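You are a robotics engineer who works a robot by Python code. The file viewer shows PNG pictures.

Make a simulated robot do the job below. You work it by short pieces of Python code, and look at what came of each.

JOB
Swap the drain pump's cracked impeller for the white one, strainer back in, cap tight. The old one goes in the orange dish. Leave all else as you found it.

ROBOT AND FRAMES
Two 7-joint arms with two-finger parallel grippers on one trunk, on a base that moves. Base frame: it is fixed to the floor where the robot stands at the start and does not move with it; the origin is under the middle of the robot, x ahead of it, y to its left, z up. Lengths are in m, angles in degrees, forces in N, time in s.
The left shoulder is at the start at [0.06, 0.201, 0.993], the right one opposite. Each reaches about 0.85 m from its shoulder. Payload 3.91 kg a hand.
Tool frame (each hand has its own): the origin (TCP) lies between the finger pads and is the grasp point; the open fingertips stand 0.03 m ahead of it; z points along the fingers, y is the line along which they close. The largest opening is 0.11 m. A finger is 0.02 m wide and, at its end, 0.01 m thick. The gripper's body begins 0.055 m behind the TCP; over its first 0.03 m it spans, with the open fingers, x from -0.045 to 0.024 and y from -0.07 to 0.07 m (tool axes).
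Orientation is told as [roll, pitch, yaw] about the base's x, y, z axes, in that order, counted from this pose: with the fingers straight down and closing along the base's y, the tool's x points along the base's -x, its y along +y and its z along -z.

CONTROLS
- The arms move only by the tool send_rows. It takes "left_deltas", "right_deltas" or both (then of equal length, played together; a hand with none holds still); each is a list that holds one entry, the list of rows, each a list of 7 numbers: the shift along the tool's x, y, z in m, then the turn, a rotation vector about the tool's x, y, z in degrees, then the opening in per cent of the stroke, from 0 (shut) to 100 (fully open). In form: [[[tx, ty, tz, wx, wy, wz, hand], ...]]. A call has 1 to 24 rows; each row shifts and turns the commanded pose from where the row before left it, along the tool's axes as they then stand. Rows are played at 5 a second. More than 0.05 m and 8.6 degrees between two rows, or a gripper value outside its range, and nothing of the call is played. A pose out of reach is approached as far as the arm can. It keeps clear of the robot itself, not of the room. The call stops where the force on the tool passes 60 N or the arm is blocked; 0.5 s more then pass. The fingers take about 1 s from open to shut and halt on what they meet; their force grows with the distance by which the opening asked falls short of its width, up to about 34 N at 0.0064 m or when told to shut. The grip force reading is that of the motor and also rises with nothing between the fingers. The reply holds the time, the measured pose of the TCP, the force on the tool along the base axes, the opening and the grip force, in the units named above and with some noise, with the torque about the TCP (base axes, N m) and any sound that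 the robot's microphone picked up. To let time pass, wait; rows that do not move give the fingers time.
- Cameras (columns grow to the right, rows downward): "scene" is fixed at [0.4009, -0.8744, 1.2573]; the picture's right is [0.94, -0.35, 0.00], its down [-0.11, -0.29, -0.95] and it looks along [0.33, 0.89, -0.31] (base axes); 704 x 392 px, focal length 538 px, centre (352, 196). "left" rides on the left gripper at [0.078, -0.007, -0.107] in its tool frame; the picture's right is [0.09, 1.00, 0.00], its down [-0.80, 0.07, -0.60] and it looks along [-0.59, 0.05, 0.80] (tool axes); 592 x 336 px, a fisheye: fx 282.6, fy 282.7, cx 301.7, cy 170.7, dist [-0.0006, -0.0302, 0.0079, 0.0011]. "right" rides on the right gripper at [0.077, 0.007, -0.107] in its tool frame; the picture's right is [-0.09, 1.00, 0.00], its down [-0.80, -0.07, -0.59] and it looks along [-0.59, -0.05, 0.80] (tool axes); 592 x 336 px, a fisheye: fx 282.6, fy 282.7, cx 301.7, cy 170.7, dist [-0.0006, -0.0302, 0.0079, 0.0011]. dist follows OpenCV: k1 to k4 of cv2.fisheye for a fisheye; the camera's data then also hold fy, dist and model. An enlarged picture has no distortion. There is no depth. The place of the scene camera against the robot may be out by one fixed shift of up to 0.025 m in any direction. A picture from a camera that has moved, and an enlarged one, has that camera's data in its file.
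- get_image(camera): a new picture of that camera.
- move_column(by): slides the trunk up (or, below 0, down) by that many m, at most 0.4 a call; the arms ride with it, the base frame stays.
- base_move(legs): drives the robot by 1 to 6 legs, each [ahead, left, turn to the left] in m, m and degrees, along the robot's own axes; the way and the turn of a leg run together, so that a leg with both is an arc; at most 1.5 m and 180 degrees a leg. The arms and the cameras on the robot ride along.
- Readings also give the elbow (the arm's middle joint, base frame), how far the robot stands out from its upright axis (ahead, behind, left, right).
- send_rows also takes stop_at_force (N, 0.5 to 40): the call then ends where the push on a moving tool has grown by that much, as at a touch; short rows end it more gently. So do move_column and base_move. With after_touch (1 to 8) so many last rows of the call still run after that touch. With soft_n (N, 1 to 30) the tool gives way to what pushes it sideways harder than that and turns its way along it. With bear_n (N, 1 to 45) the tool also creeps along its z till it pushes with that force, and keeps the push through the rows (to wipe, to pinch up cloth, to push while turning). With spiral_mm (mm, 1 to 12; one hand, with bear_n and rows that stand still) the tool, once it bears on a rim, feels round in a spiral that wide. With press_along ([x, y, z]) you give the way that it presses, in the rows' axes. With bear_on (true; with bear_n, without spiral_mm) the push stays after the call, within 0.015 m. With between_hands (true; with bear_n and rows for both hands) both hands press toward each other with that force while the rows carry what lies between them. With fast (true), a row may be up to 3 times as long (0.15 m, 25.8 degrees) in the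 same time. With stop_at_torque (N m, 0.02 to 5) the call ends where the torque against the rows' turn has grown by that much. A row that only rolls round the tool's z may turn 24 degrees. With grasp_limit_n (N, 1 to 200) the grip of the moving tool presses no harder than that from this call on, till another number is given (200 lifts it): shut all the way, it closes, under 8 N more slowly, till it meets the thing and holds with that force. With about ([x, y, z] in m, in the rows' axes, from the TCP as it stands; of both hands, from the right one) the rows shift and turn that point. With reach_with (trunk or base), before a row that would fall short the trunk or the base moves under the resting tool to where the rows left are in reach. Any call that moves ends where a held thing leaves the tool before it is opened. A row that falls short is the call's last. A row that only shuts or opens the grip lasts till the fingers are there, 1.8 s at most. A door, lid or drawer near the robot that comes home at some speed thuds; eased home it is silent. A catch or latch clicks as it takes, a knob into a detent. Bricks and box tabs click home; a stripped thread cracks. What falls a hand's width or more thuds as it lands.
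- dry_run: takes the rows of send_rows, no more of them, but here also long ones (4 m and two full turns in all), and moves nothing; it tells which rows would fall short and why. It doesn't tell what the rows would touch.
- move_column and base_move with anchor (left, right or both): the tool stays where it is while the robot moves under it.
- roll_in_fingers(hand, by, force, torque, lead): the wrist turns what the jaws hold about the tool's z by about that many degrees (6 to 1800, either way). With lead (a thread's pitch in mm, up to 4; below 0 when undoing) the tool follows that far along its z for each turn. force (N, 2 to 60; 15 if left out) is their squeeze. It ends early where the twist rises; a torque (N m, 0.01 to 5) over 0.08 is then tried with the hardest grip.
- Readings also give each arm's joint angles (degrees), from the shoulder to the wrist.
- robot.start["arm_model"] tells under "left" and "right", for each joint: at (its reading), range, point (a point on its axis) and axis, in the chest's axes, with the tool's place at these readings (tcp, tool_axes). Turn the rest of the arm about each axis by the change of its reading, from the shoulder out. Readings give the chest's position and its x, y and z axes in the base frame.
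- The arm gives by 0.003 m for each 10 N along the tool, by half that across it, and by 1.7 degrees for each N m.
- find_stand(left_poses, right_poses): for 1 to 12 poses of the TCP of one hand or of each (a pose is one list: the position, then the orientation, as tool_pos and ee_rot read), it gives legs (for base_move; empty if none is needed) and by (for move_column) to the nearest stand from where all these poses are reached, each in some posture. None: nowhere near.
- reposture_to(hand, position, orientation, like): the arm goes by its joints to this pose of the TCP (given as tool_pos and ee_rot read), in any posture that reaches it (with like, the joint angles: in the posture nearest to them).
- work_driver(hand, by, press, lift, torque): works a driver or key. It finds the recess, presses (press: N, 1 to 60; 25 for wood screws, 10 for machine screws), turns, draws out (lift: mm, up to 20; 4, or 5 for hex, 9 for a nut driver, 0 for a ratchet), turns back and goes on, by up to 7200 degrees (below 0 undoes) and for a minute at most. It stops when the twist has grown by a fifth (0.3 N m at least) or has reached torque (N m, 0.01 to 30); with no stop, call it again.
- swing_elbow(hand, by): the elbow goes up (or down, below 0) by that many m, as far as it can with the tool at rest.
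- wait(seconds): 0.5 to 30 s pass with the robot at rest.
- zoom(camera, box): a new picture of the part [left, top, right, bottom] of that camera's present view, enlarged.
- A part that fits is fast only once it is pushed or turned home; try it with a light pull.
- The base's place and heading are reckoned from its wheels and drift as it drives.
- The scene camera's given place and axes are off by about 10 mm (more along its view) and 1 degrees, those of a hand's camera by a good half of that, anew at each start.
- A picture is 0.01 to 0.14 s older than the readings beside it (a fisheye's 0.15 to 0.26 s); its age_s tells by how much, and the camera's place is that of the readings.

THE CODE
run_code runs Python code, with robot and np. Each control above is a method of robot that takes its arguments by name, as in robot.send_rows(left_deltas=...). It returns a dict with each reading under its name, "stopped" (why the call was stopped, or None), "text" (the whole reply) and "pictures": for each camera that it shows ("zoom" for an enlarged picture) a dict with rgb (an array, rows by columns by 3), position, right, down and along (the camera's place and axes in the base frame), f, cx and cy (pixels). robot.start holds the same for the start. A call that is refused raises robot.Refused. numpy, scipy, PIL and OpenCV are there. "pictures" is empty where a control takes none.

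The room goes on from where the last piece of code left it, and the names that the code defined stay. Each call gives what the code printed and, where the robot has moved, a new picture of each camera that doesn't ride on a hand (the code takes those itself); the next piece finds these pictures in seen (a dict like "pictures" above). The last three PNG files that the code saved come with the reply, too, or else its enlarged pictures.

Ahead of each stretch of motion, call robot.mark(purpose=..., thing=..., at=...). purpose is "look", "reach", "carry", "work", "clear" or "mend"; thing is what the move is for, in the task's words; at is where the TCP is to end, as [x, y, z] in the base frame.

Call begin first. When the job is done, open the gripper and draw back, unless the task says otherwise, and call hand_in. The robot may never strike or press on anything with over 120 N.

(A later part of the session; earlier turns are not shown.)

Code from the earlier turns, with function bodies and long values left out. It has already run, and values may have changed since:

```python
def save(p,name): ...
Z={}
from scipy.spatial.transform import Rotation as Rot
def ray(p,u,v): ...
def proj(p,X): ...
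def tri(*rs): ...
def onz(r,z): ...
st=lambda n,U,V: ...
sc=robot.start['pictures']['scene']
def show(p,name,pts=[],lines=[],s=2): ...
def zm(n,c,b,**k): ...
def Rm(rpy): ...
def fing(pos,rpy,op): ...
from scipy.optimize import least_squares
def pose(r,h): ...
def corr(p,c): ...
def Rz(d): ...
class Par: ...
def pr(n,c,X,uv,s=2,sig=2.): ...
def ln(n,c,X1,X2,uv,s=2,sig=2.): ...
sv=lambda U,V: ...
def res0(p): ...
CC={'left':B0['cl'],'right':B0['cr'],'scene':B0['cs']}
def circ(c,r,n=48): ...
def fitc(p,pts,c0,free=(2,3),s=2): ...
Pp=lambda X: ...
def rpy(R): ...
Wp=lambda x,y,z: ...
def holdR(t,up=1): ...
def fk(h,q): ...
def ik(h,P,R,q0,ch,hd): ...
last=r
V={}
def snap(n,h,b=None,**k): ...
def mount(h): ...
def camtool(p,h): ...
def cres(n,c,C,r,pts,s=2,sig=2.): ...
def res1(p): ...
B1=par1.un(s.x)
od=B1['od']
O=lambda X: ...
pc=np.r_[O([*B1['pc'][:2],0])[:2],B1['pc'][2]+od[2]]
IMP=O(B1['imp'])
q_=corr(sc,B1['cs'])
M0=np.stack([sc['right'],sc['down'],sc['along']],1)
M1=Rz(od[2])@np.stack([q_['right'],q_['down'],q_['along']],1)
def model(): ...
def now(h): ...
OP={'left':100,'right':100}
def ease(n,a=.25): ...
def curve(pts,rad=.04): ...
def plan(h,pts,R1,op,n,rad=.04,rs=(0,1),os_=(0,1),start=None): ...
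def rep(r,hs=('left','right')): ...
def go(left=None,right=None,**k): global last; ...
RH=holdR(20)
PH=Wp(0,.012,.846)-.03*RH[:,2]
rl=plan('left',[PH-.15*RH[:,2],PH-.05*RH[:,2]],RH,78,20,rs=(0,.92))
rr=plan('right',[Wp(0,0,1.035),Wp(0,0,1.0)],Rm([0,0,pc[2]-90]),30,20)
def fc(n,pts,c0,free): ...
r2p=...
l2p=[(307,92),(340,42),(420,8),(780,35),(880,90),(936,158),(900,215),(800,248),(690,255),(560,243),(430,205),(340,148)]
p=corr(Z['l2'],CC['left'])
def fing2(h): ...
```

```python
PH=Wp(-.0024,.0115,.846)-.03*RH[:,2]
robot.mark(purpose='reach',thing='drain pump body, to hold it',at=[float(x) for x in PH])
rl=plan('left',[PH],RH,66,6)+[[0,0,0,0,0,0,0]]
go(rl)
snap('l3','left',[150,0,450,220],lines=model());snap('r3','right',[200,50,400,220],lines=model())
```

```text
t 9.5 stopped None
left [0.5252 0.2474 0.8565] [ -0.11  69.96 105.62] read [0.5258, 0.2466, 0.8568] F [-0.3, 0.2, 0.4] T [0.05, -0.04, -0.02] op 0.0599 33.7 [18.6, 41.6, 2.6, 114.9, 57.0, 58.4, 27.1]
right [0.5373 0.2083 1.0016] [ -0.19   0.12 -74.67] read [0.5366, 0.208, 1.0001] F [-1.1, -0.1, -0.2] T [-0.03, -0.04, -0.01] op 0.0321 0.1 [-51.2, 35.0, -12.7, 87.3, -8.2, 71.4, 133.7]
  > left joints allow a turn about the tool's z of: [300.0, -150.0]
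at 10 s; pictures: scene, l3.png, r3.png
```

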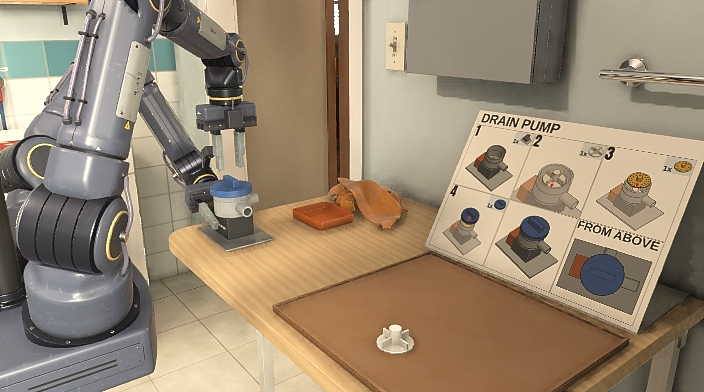

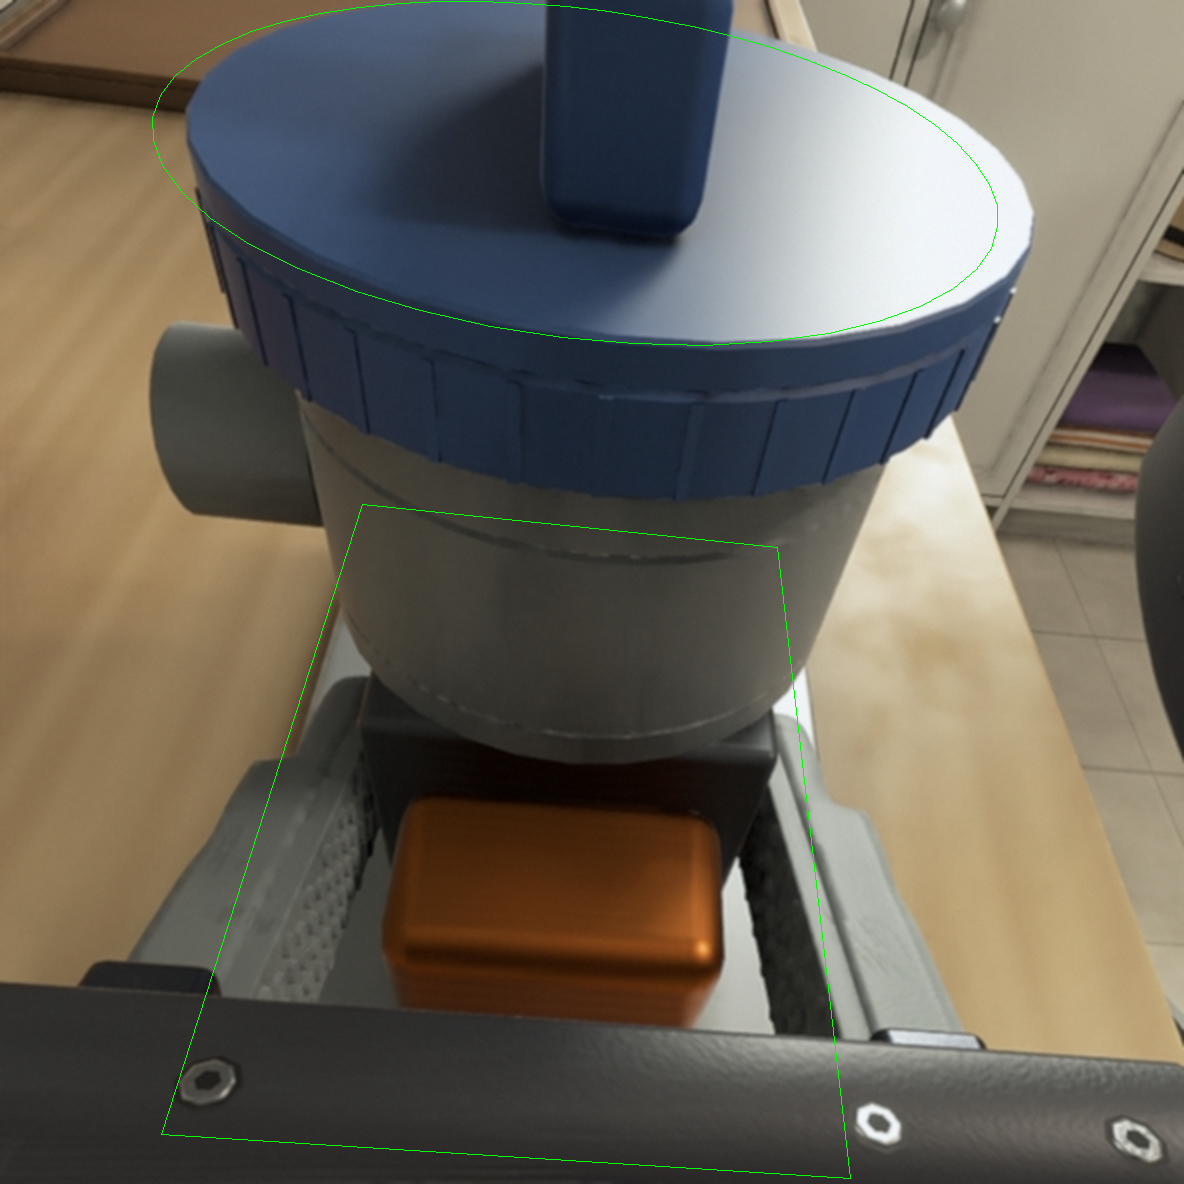

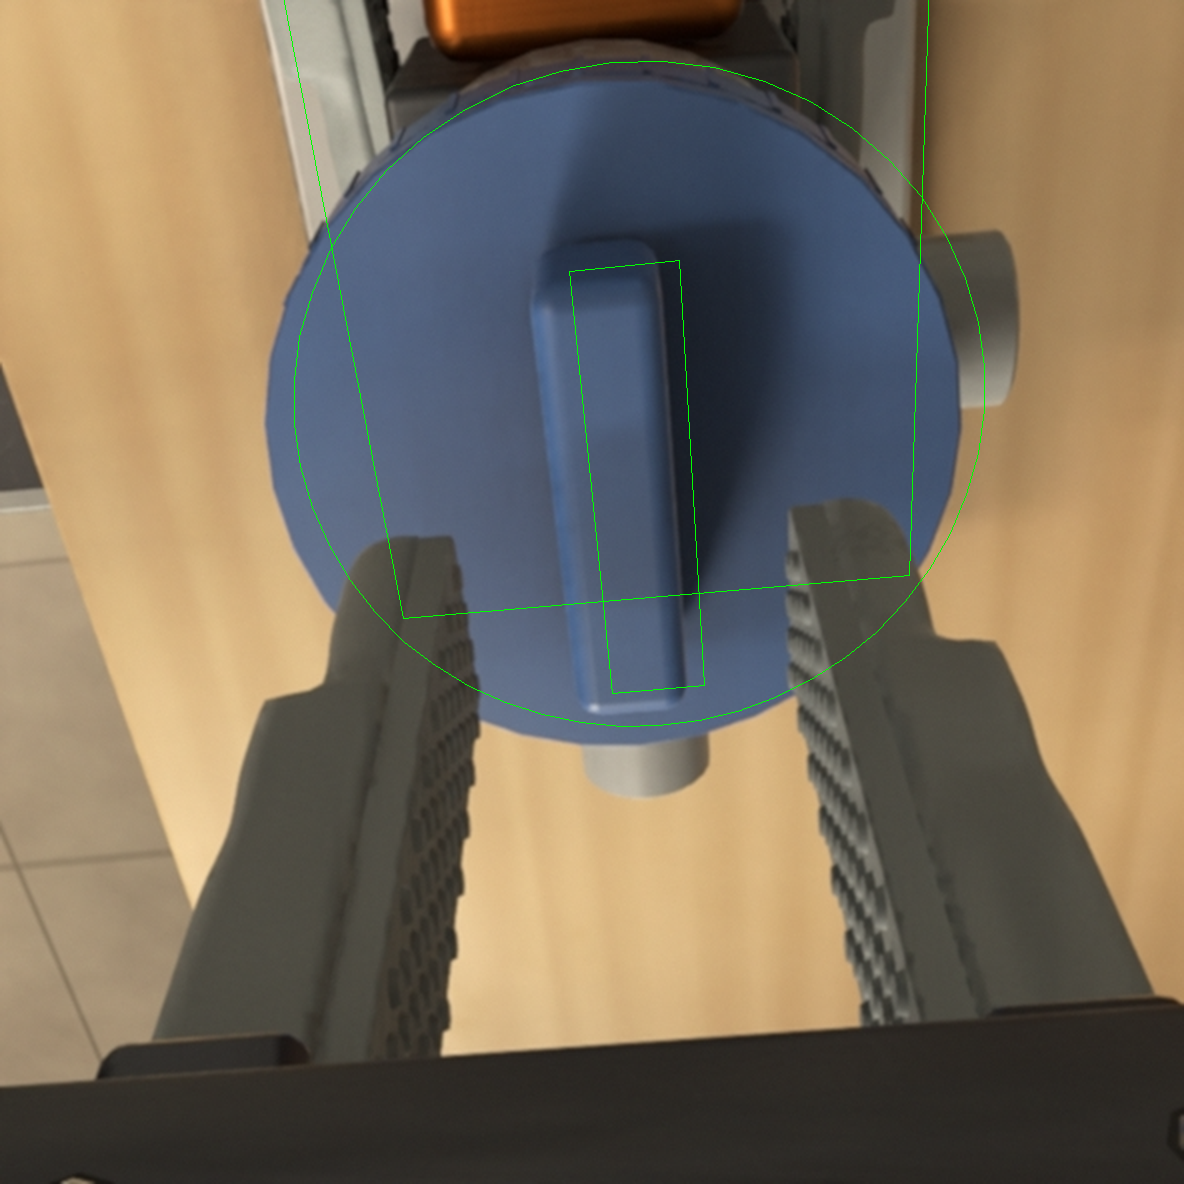

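```python
P,R=now('right');T=P+R@np.array([-.0011,-.001,.0372])
robot.mark(purpose='reach',thing='cap',at=[float(x) for x in T])
rr=plan('right',[T],Rm([0,0,-74.6]),20,5)+[[0,0,0,0,0,0,0]]
go(right=rr)
snap('l4','left',[150,0,450,120]);snap('r4','right',[200,60,400,230]);snap('s4','scene',[195,140,275,225])
```

```text
t 11.8 stopped None
left [0.5252 0.2474 0.8565] [ -0.1   69.96 105.61] read [0.5258, 0.2466, 0.8568] F [-1.6, 0.1, -0.2] T [0.03, -0.04, -0.03] op 0.0599 34.4 [18.5, 41.6, 2.6, 114.9, 57.0, 58.4, 27.1]
right [0.5364 0.2076 0.9623] [  0.28   0.11 -74.65] read [0.537, 0.2064, 0.9628] F [-1.1, 0.5, 0.9] T [0.13, 0.0, -0.04] op 0.0129 34.2 [-50.6, 36.9, -13.0, 92.0, -8.6, 64.6, 133.9]
  > right joints allow a turn about the tool's z of: [90.0, -340.0]
at 12 s; pictures: scene, l4.png, r4.png, s4.png
```

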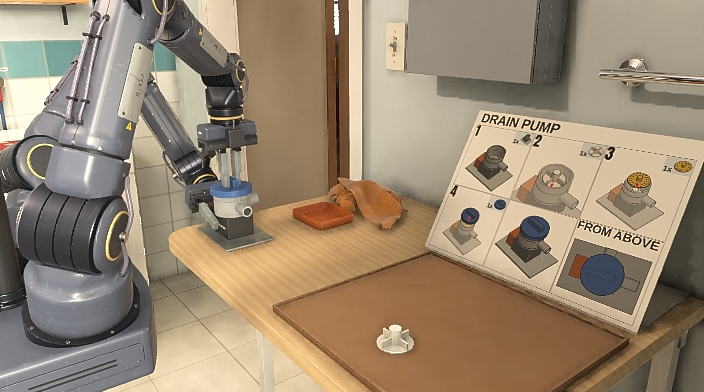

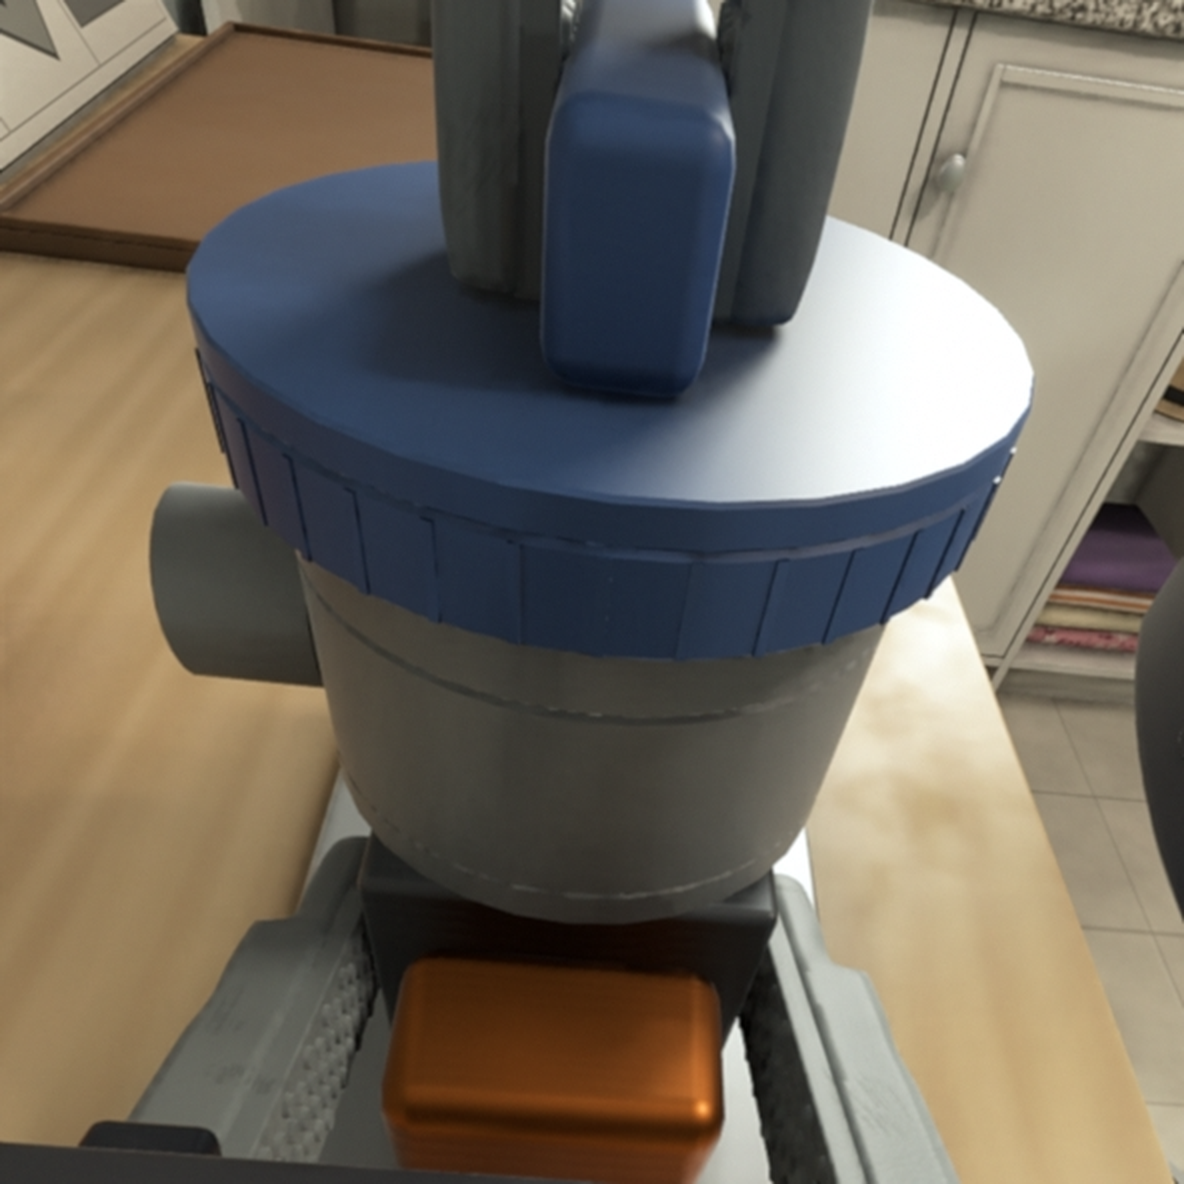

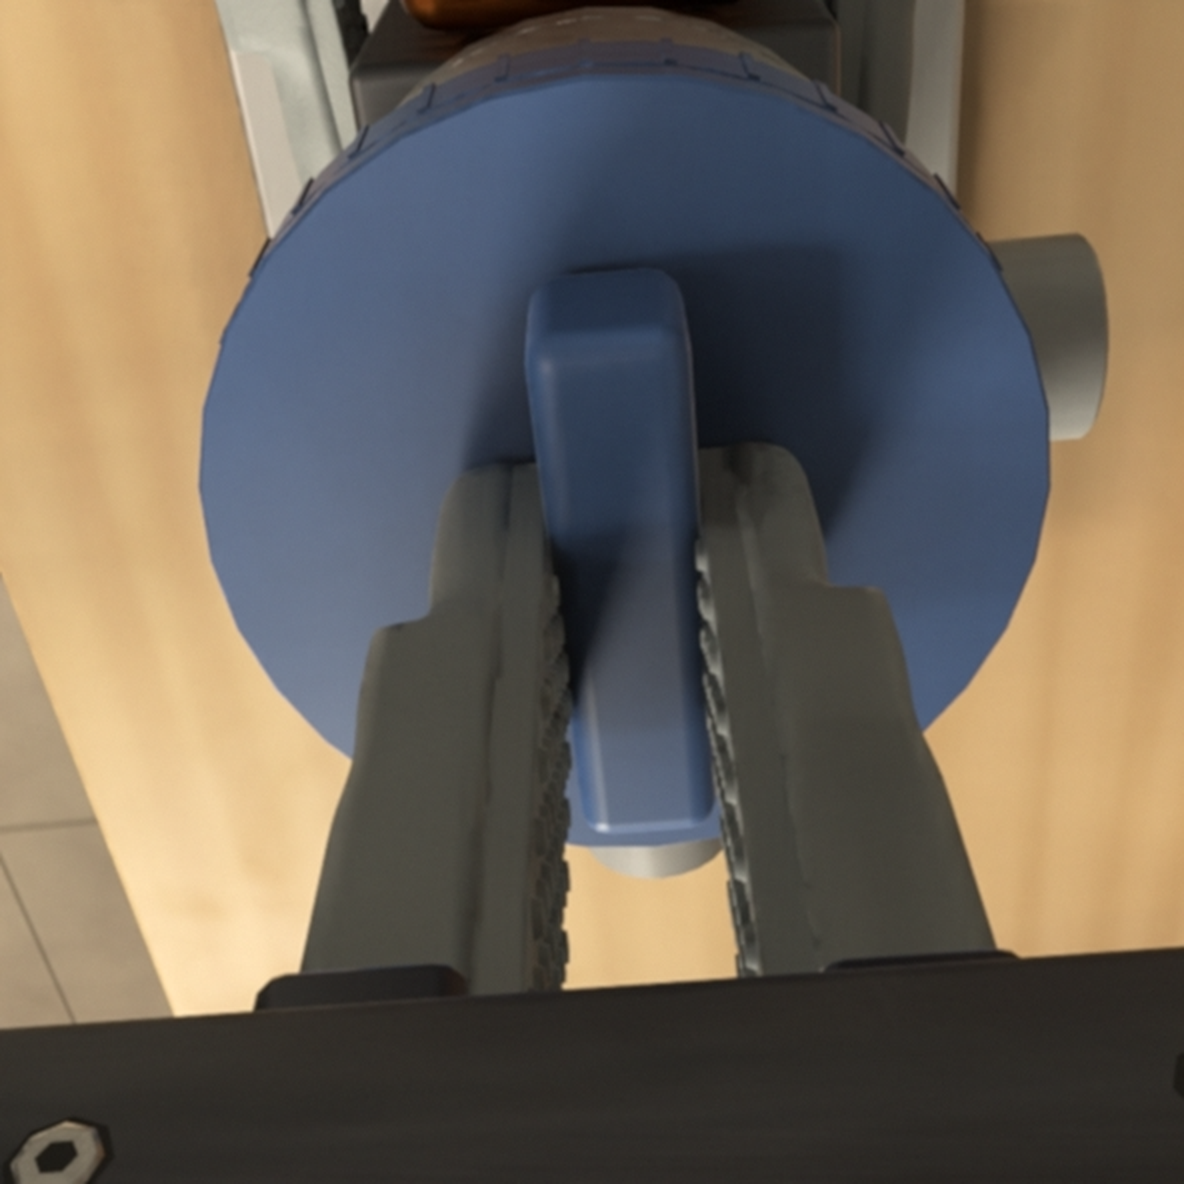

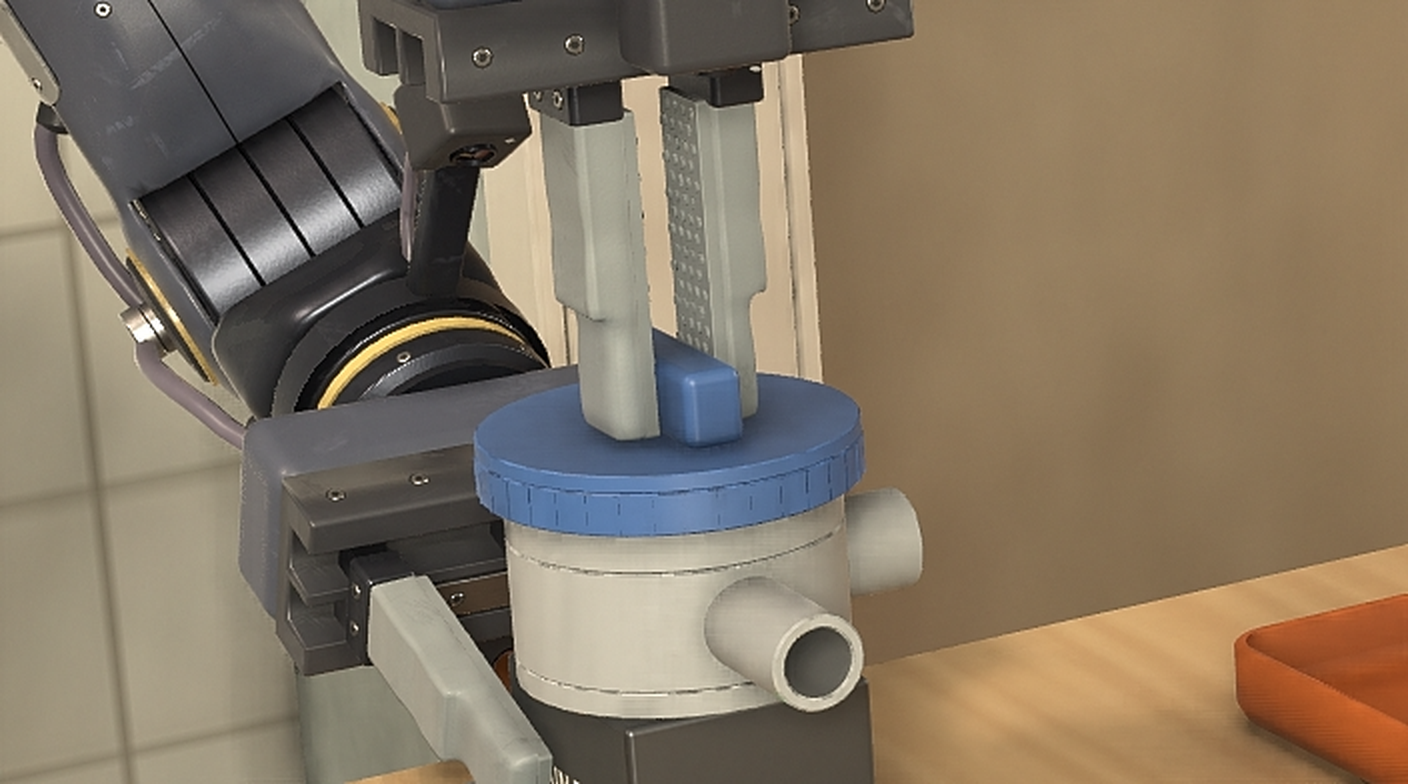

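```python
r4p=[(200,480),(222,340),(300,215),(440,113),(600,77),(750,88),(890,160),(995,270),(1047,410),(1040,560),(970,685),(660,845),(330,740),(240,625)]
fc('r4',r4p,[*pc[:2],.9305,.0427],(0,1,2));fc('r4',r4p,[*pc[:2],.9305,.0427],(0,1,3))
CAP0=now('right')
def turn(deg,dz,op=0,step=18):
    n=max(3,int(np.ceil(abs(deg)/step/.75)));u=np.diff(np.r_[0,ease(n)])
    return [[0,0,float(dz*k),0,0,float(deg*k),op] for k in u]
robot.mark(purpose='work',thing='cap: unscrew it',at=[float(x) for x in CAP0[0]+[0,0,.004]])
go(right=turn(-90,-.001,step=12))
snap('l5','left',[150,0,450,120]);snap('r5','right',[200,60,400,230])
```

```text
r4 [0.5362 0.2089 0.9313 0.0427] pump [-0.0031  0.0002  0.9313] tool [ 0.0013 -0.0001  0.031 ] rms 2.5
r4 [0.5363 0.2085 0.9305 0.0429] pump [-0.0031 -0.0002  0.9305] tool [ 0.0009 -0.0001  0.0318] rms 2.5
t 14.1 stopped None
left [0.5253 0.2473 0.8565] [ -0.21  69.98 105.49] read [0.5258, 0.2466, 0.8568] F [-2.2, -1.0, 0.4] T [0.18, -0.03, 0.16] op 0.0599 34.2 [18.5, 41.6, 2.7, 115.0, 57.0, 58.3, 27.0]
right [0.5375 0.2094 0.963 ] [ 0.08 -0.07 15.96] read [0.5382, 0.2088, 0.9639] F [2.5, 5.5, -1.0] T [0.08, 0.25, -0.07] op 0.0129 34.0 [-36.6, 36.7, 7.0, 91.4, -20.4, 67.2, 52.8]
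  > right joints allow a turn about the tool's z of: [180.0, -250.0]
at 14 s; pictures: scene, l5.png, r5.png
```

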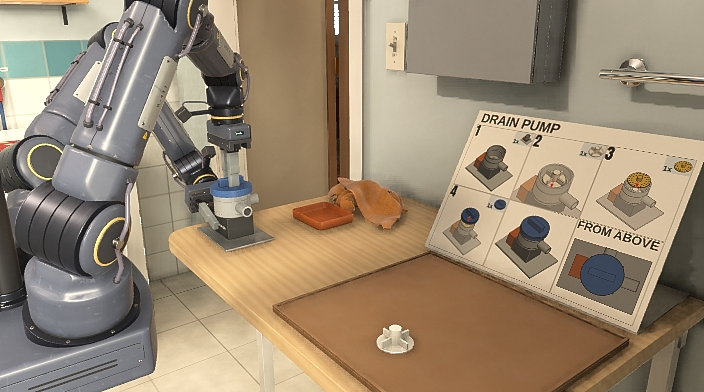

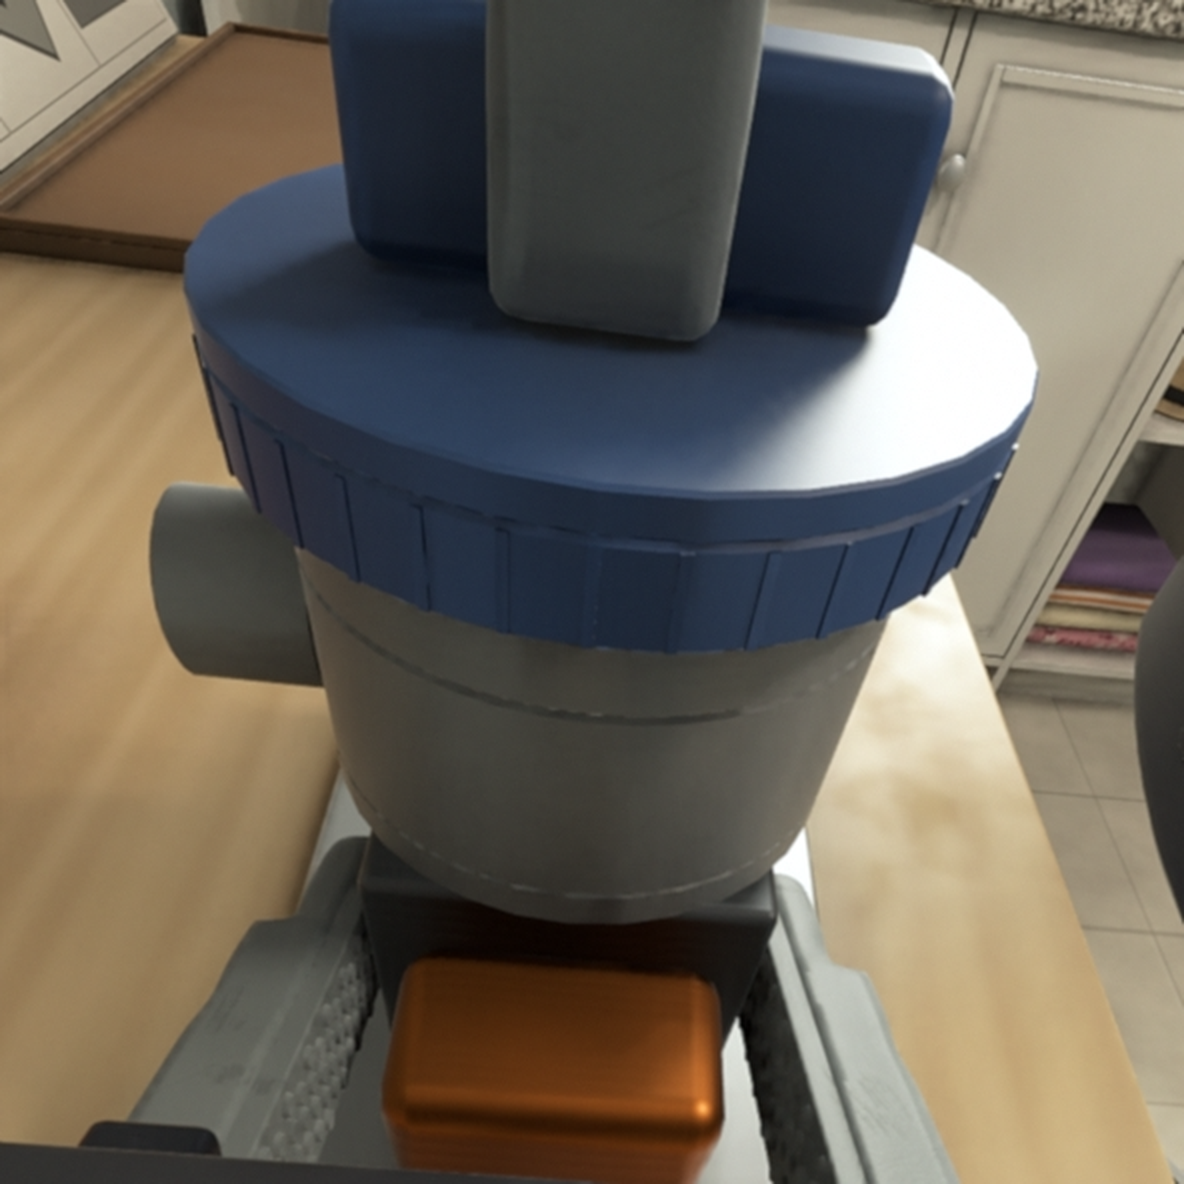

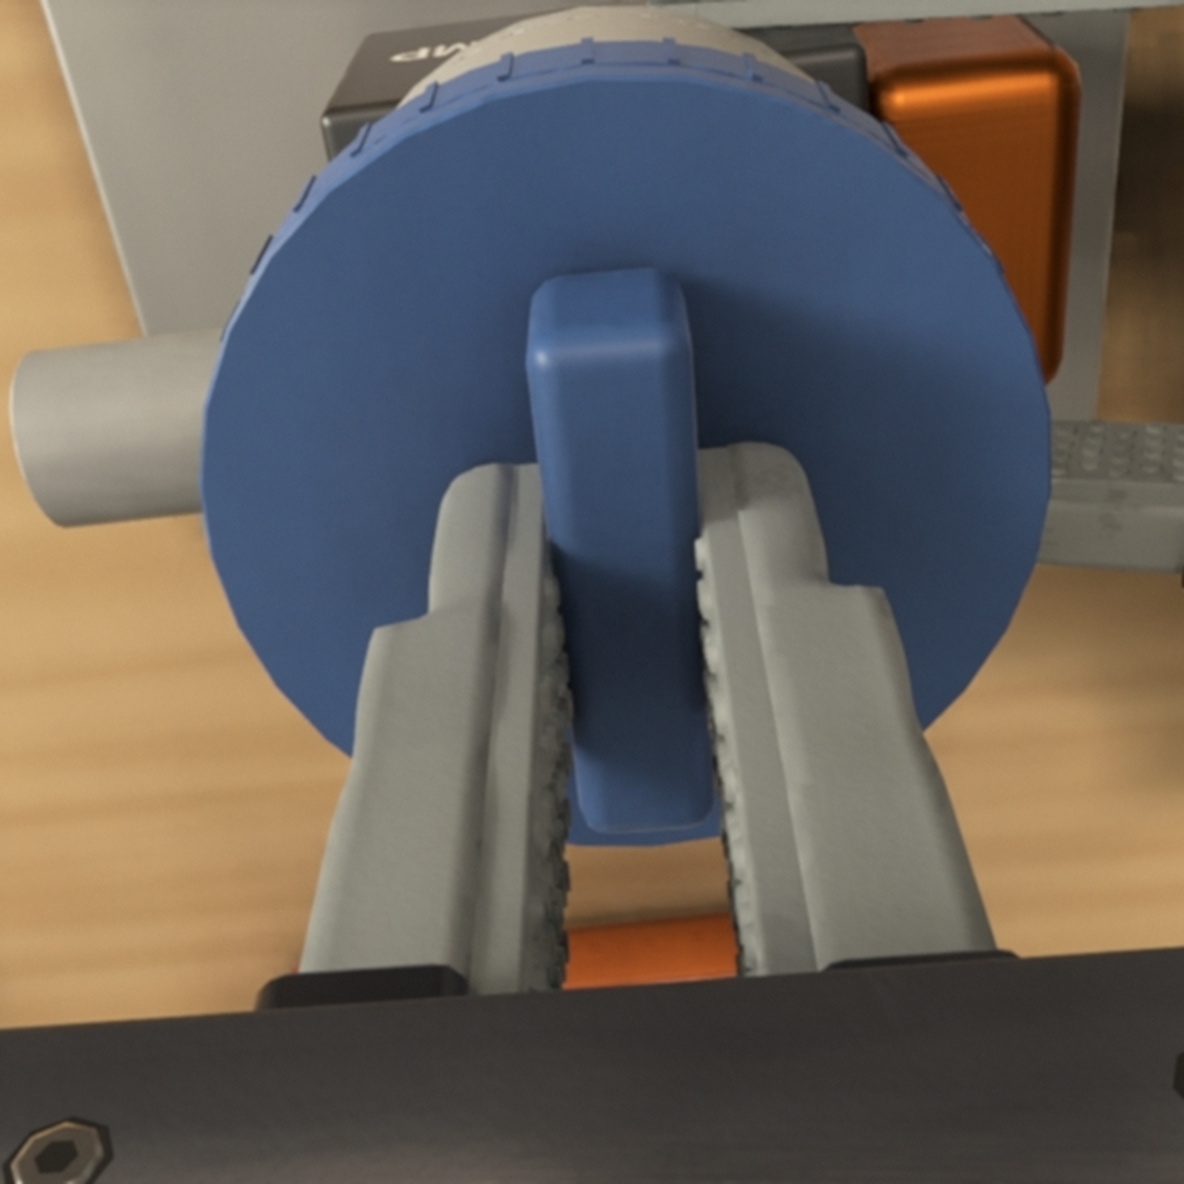

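```python
def screw(deg,dz,ab=(.001,0),dxy=(0,0),op=0,step=18,ez=True):
    P,R=now('right');ab=np.array([*ab,0]);C=P+R@ab;R_=R
    n=max(3,int(np.ceil(abs(deg)/step/(.75 if ez else 1))));rows=[]
    for u in (ease(n) if ez else np.arange(1,n+1)/n):
        Rn=R_@Rz(deg*u);Pn=C+np.array([*dxy,0])*min(1,3*u)+R_[:,2]*dz*u-Rn@ab
        rows.append([*map(float,R.T@(Pn-P)),0,0,float(Rot.from_matrix(R.T@Rn).as_rotvec(degrees=True)[2]),op]);P,R=Pn,Rn
    return rows
go(right=screw(-190,-.0027,dxy=(.0004,.0008)))
snap('l6','left',[150,0,450,120]);snap('r6','right',[200,60,400,230])
```

```text
t 17.3 stopped None
left [0.5281 0.2474 0.8568] [  0.08  70.21 105.66] read [0.5262, 0.2465, 0.8568] F [0.9, -0.7, -0.5] T [-0.15, -0.14, 0.01] op 0.0599 33.4 [18.6, 41.6, 2.7, 114.9, 57.0, 58.6, 27.2]
right [0.535  0.2083 0.9643] [  -0.01   -0.04 -154.52] read [0.536, 0.2085, 0.9642] F [-3.9, 2.0, -4.6] T [0.18, 0.25, -0.02] op 0.0129 33.9 [-10.3, 45.7, 48.3, 91.6, -45.1, 79.2, -117.9]
  > right joints allow a turn about the tool's z of: [360.0, -60.0]
at 17 s; pictures: scene, l6.png, r6.png
```

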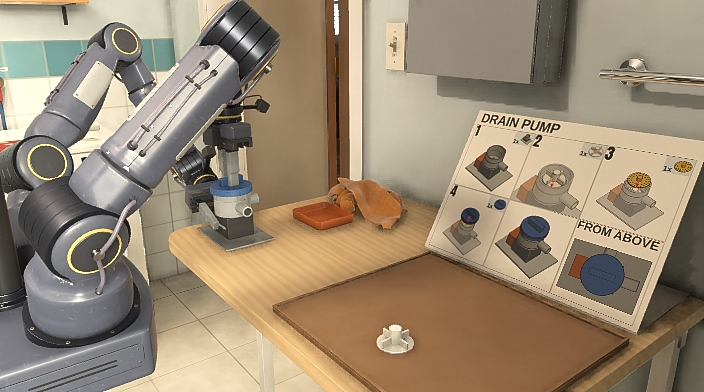

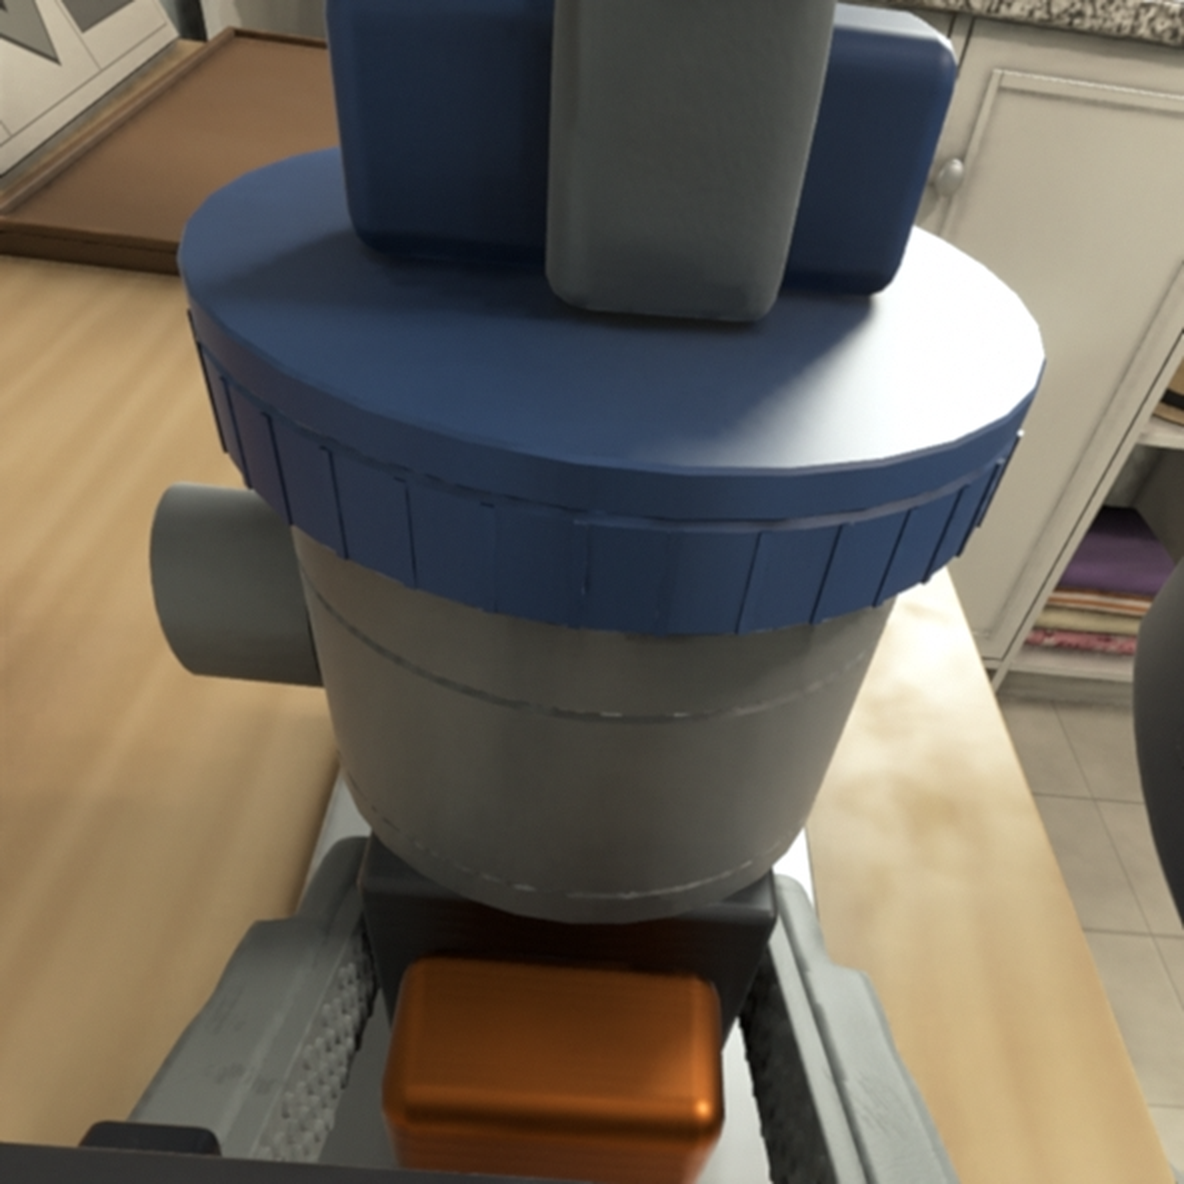

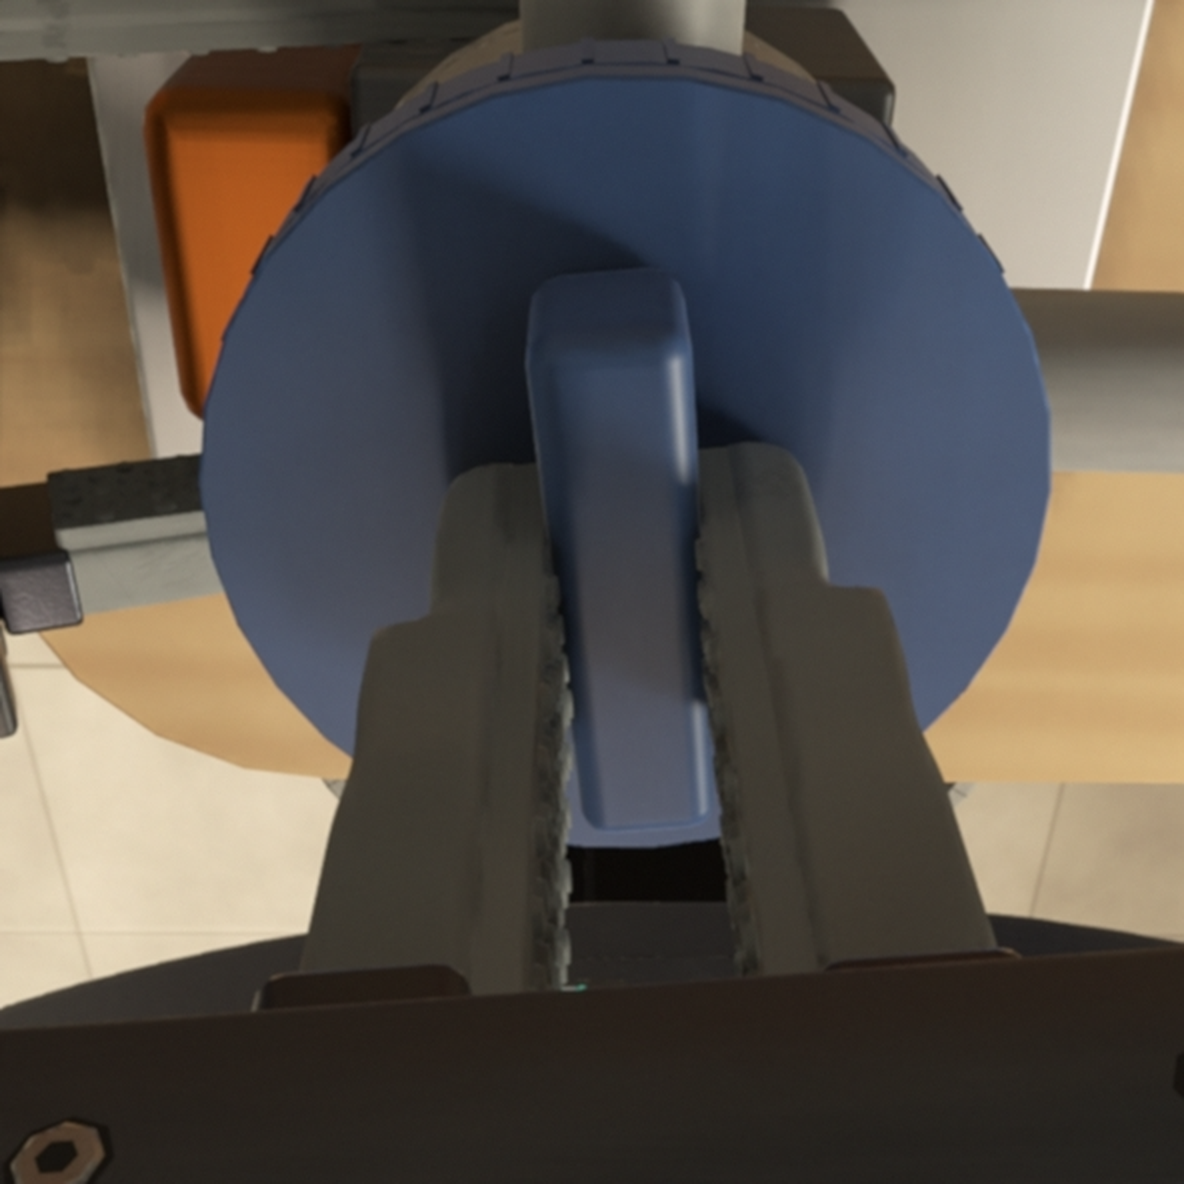

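```python
robot.mark(purpose='work',thing='cap: unscrew it, second stroke',at=[0.5365,0.209,0.967])
go(right=[[0,0,0,0,0,0,62]]+screw(180,.0007,ab=(0,0),dxy=(.0003,.0007),op=62,step=22)+[[0,0,0,0,0,0,0]])
snap('r7','right',[200,60,400,230])
go(right=screw(-95,-.002,ab=(0,0)))
snap('l8','left',[150,0,450,120]);snap('r8','right',[200,60,400,230])
```

```text
t 22.4 stopped None
left [0.5281 0.2476 0.8568] [  0.    70.21 105.63] read [0.5263, 0.2466, 0.8568] F [0.8, 0.6, -0.8] T [0.0, 0.0, -0.09] op 0.0599 34.1 [18.6, 41.6, 2.7, 114.9, 57.0, 58.6, 27.2]
right [0.5352 0.2094 0.966 ] [-0.23 -0.14 25.59] read [0.5367, 0.2083, 0.9649] F [-0.6, -0.5, 0.7] T [-0.02, 0.05, -0.01] op 0.013 34.5 [-35.1, 36.6, 9.7, 91.2, -22.0, 68.4, 44.7]
  > right joints allow a turn about the tool's z of: [190.0, -240.0]
t 24.4 stopped None
left [0.5281 0.2475 0.8568] [  0.01  70.2  105.64] read [0.5263, 0.2466, 0.8568] F [0.9, 0.3, -0.9] T [0.01, -0.02, 0.01] op 0.0599 33.6 [18.6, 41.7, 2.6, 114.9, 57.0, 58.5, 27.0]
right [0.537  0.2072 0.9657] [ -0.18   0.   120.69] read [0.5365, 0.208, 0.9663] F [2.7, -1.2, -0.9] T [0.03, 0.01, -0.01] op 0.0129 33.8 [-20.7, 39.8, 30.9, 91.4, -34.3, 72.9, -41.1]
  > right joints allow a turn about the tool's z of: [280.0, -150.0]
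at 24 s; pictures: scene, r7.png, l8.png, r8.png
```

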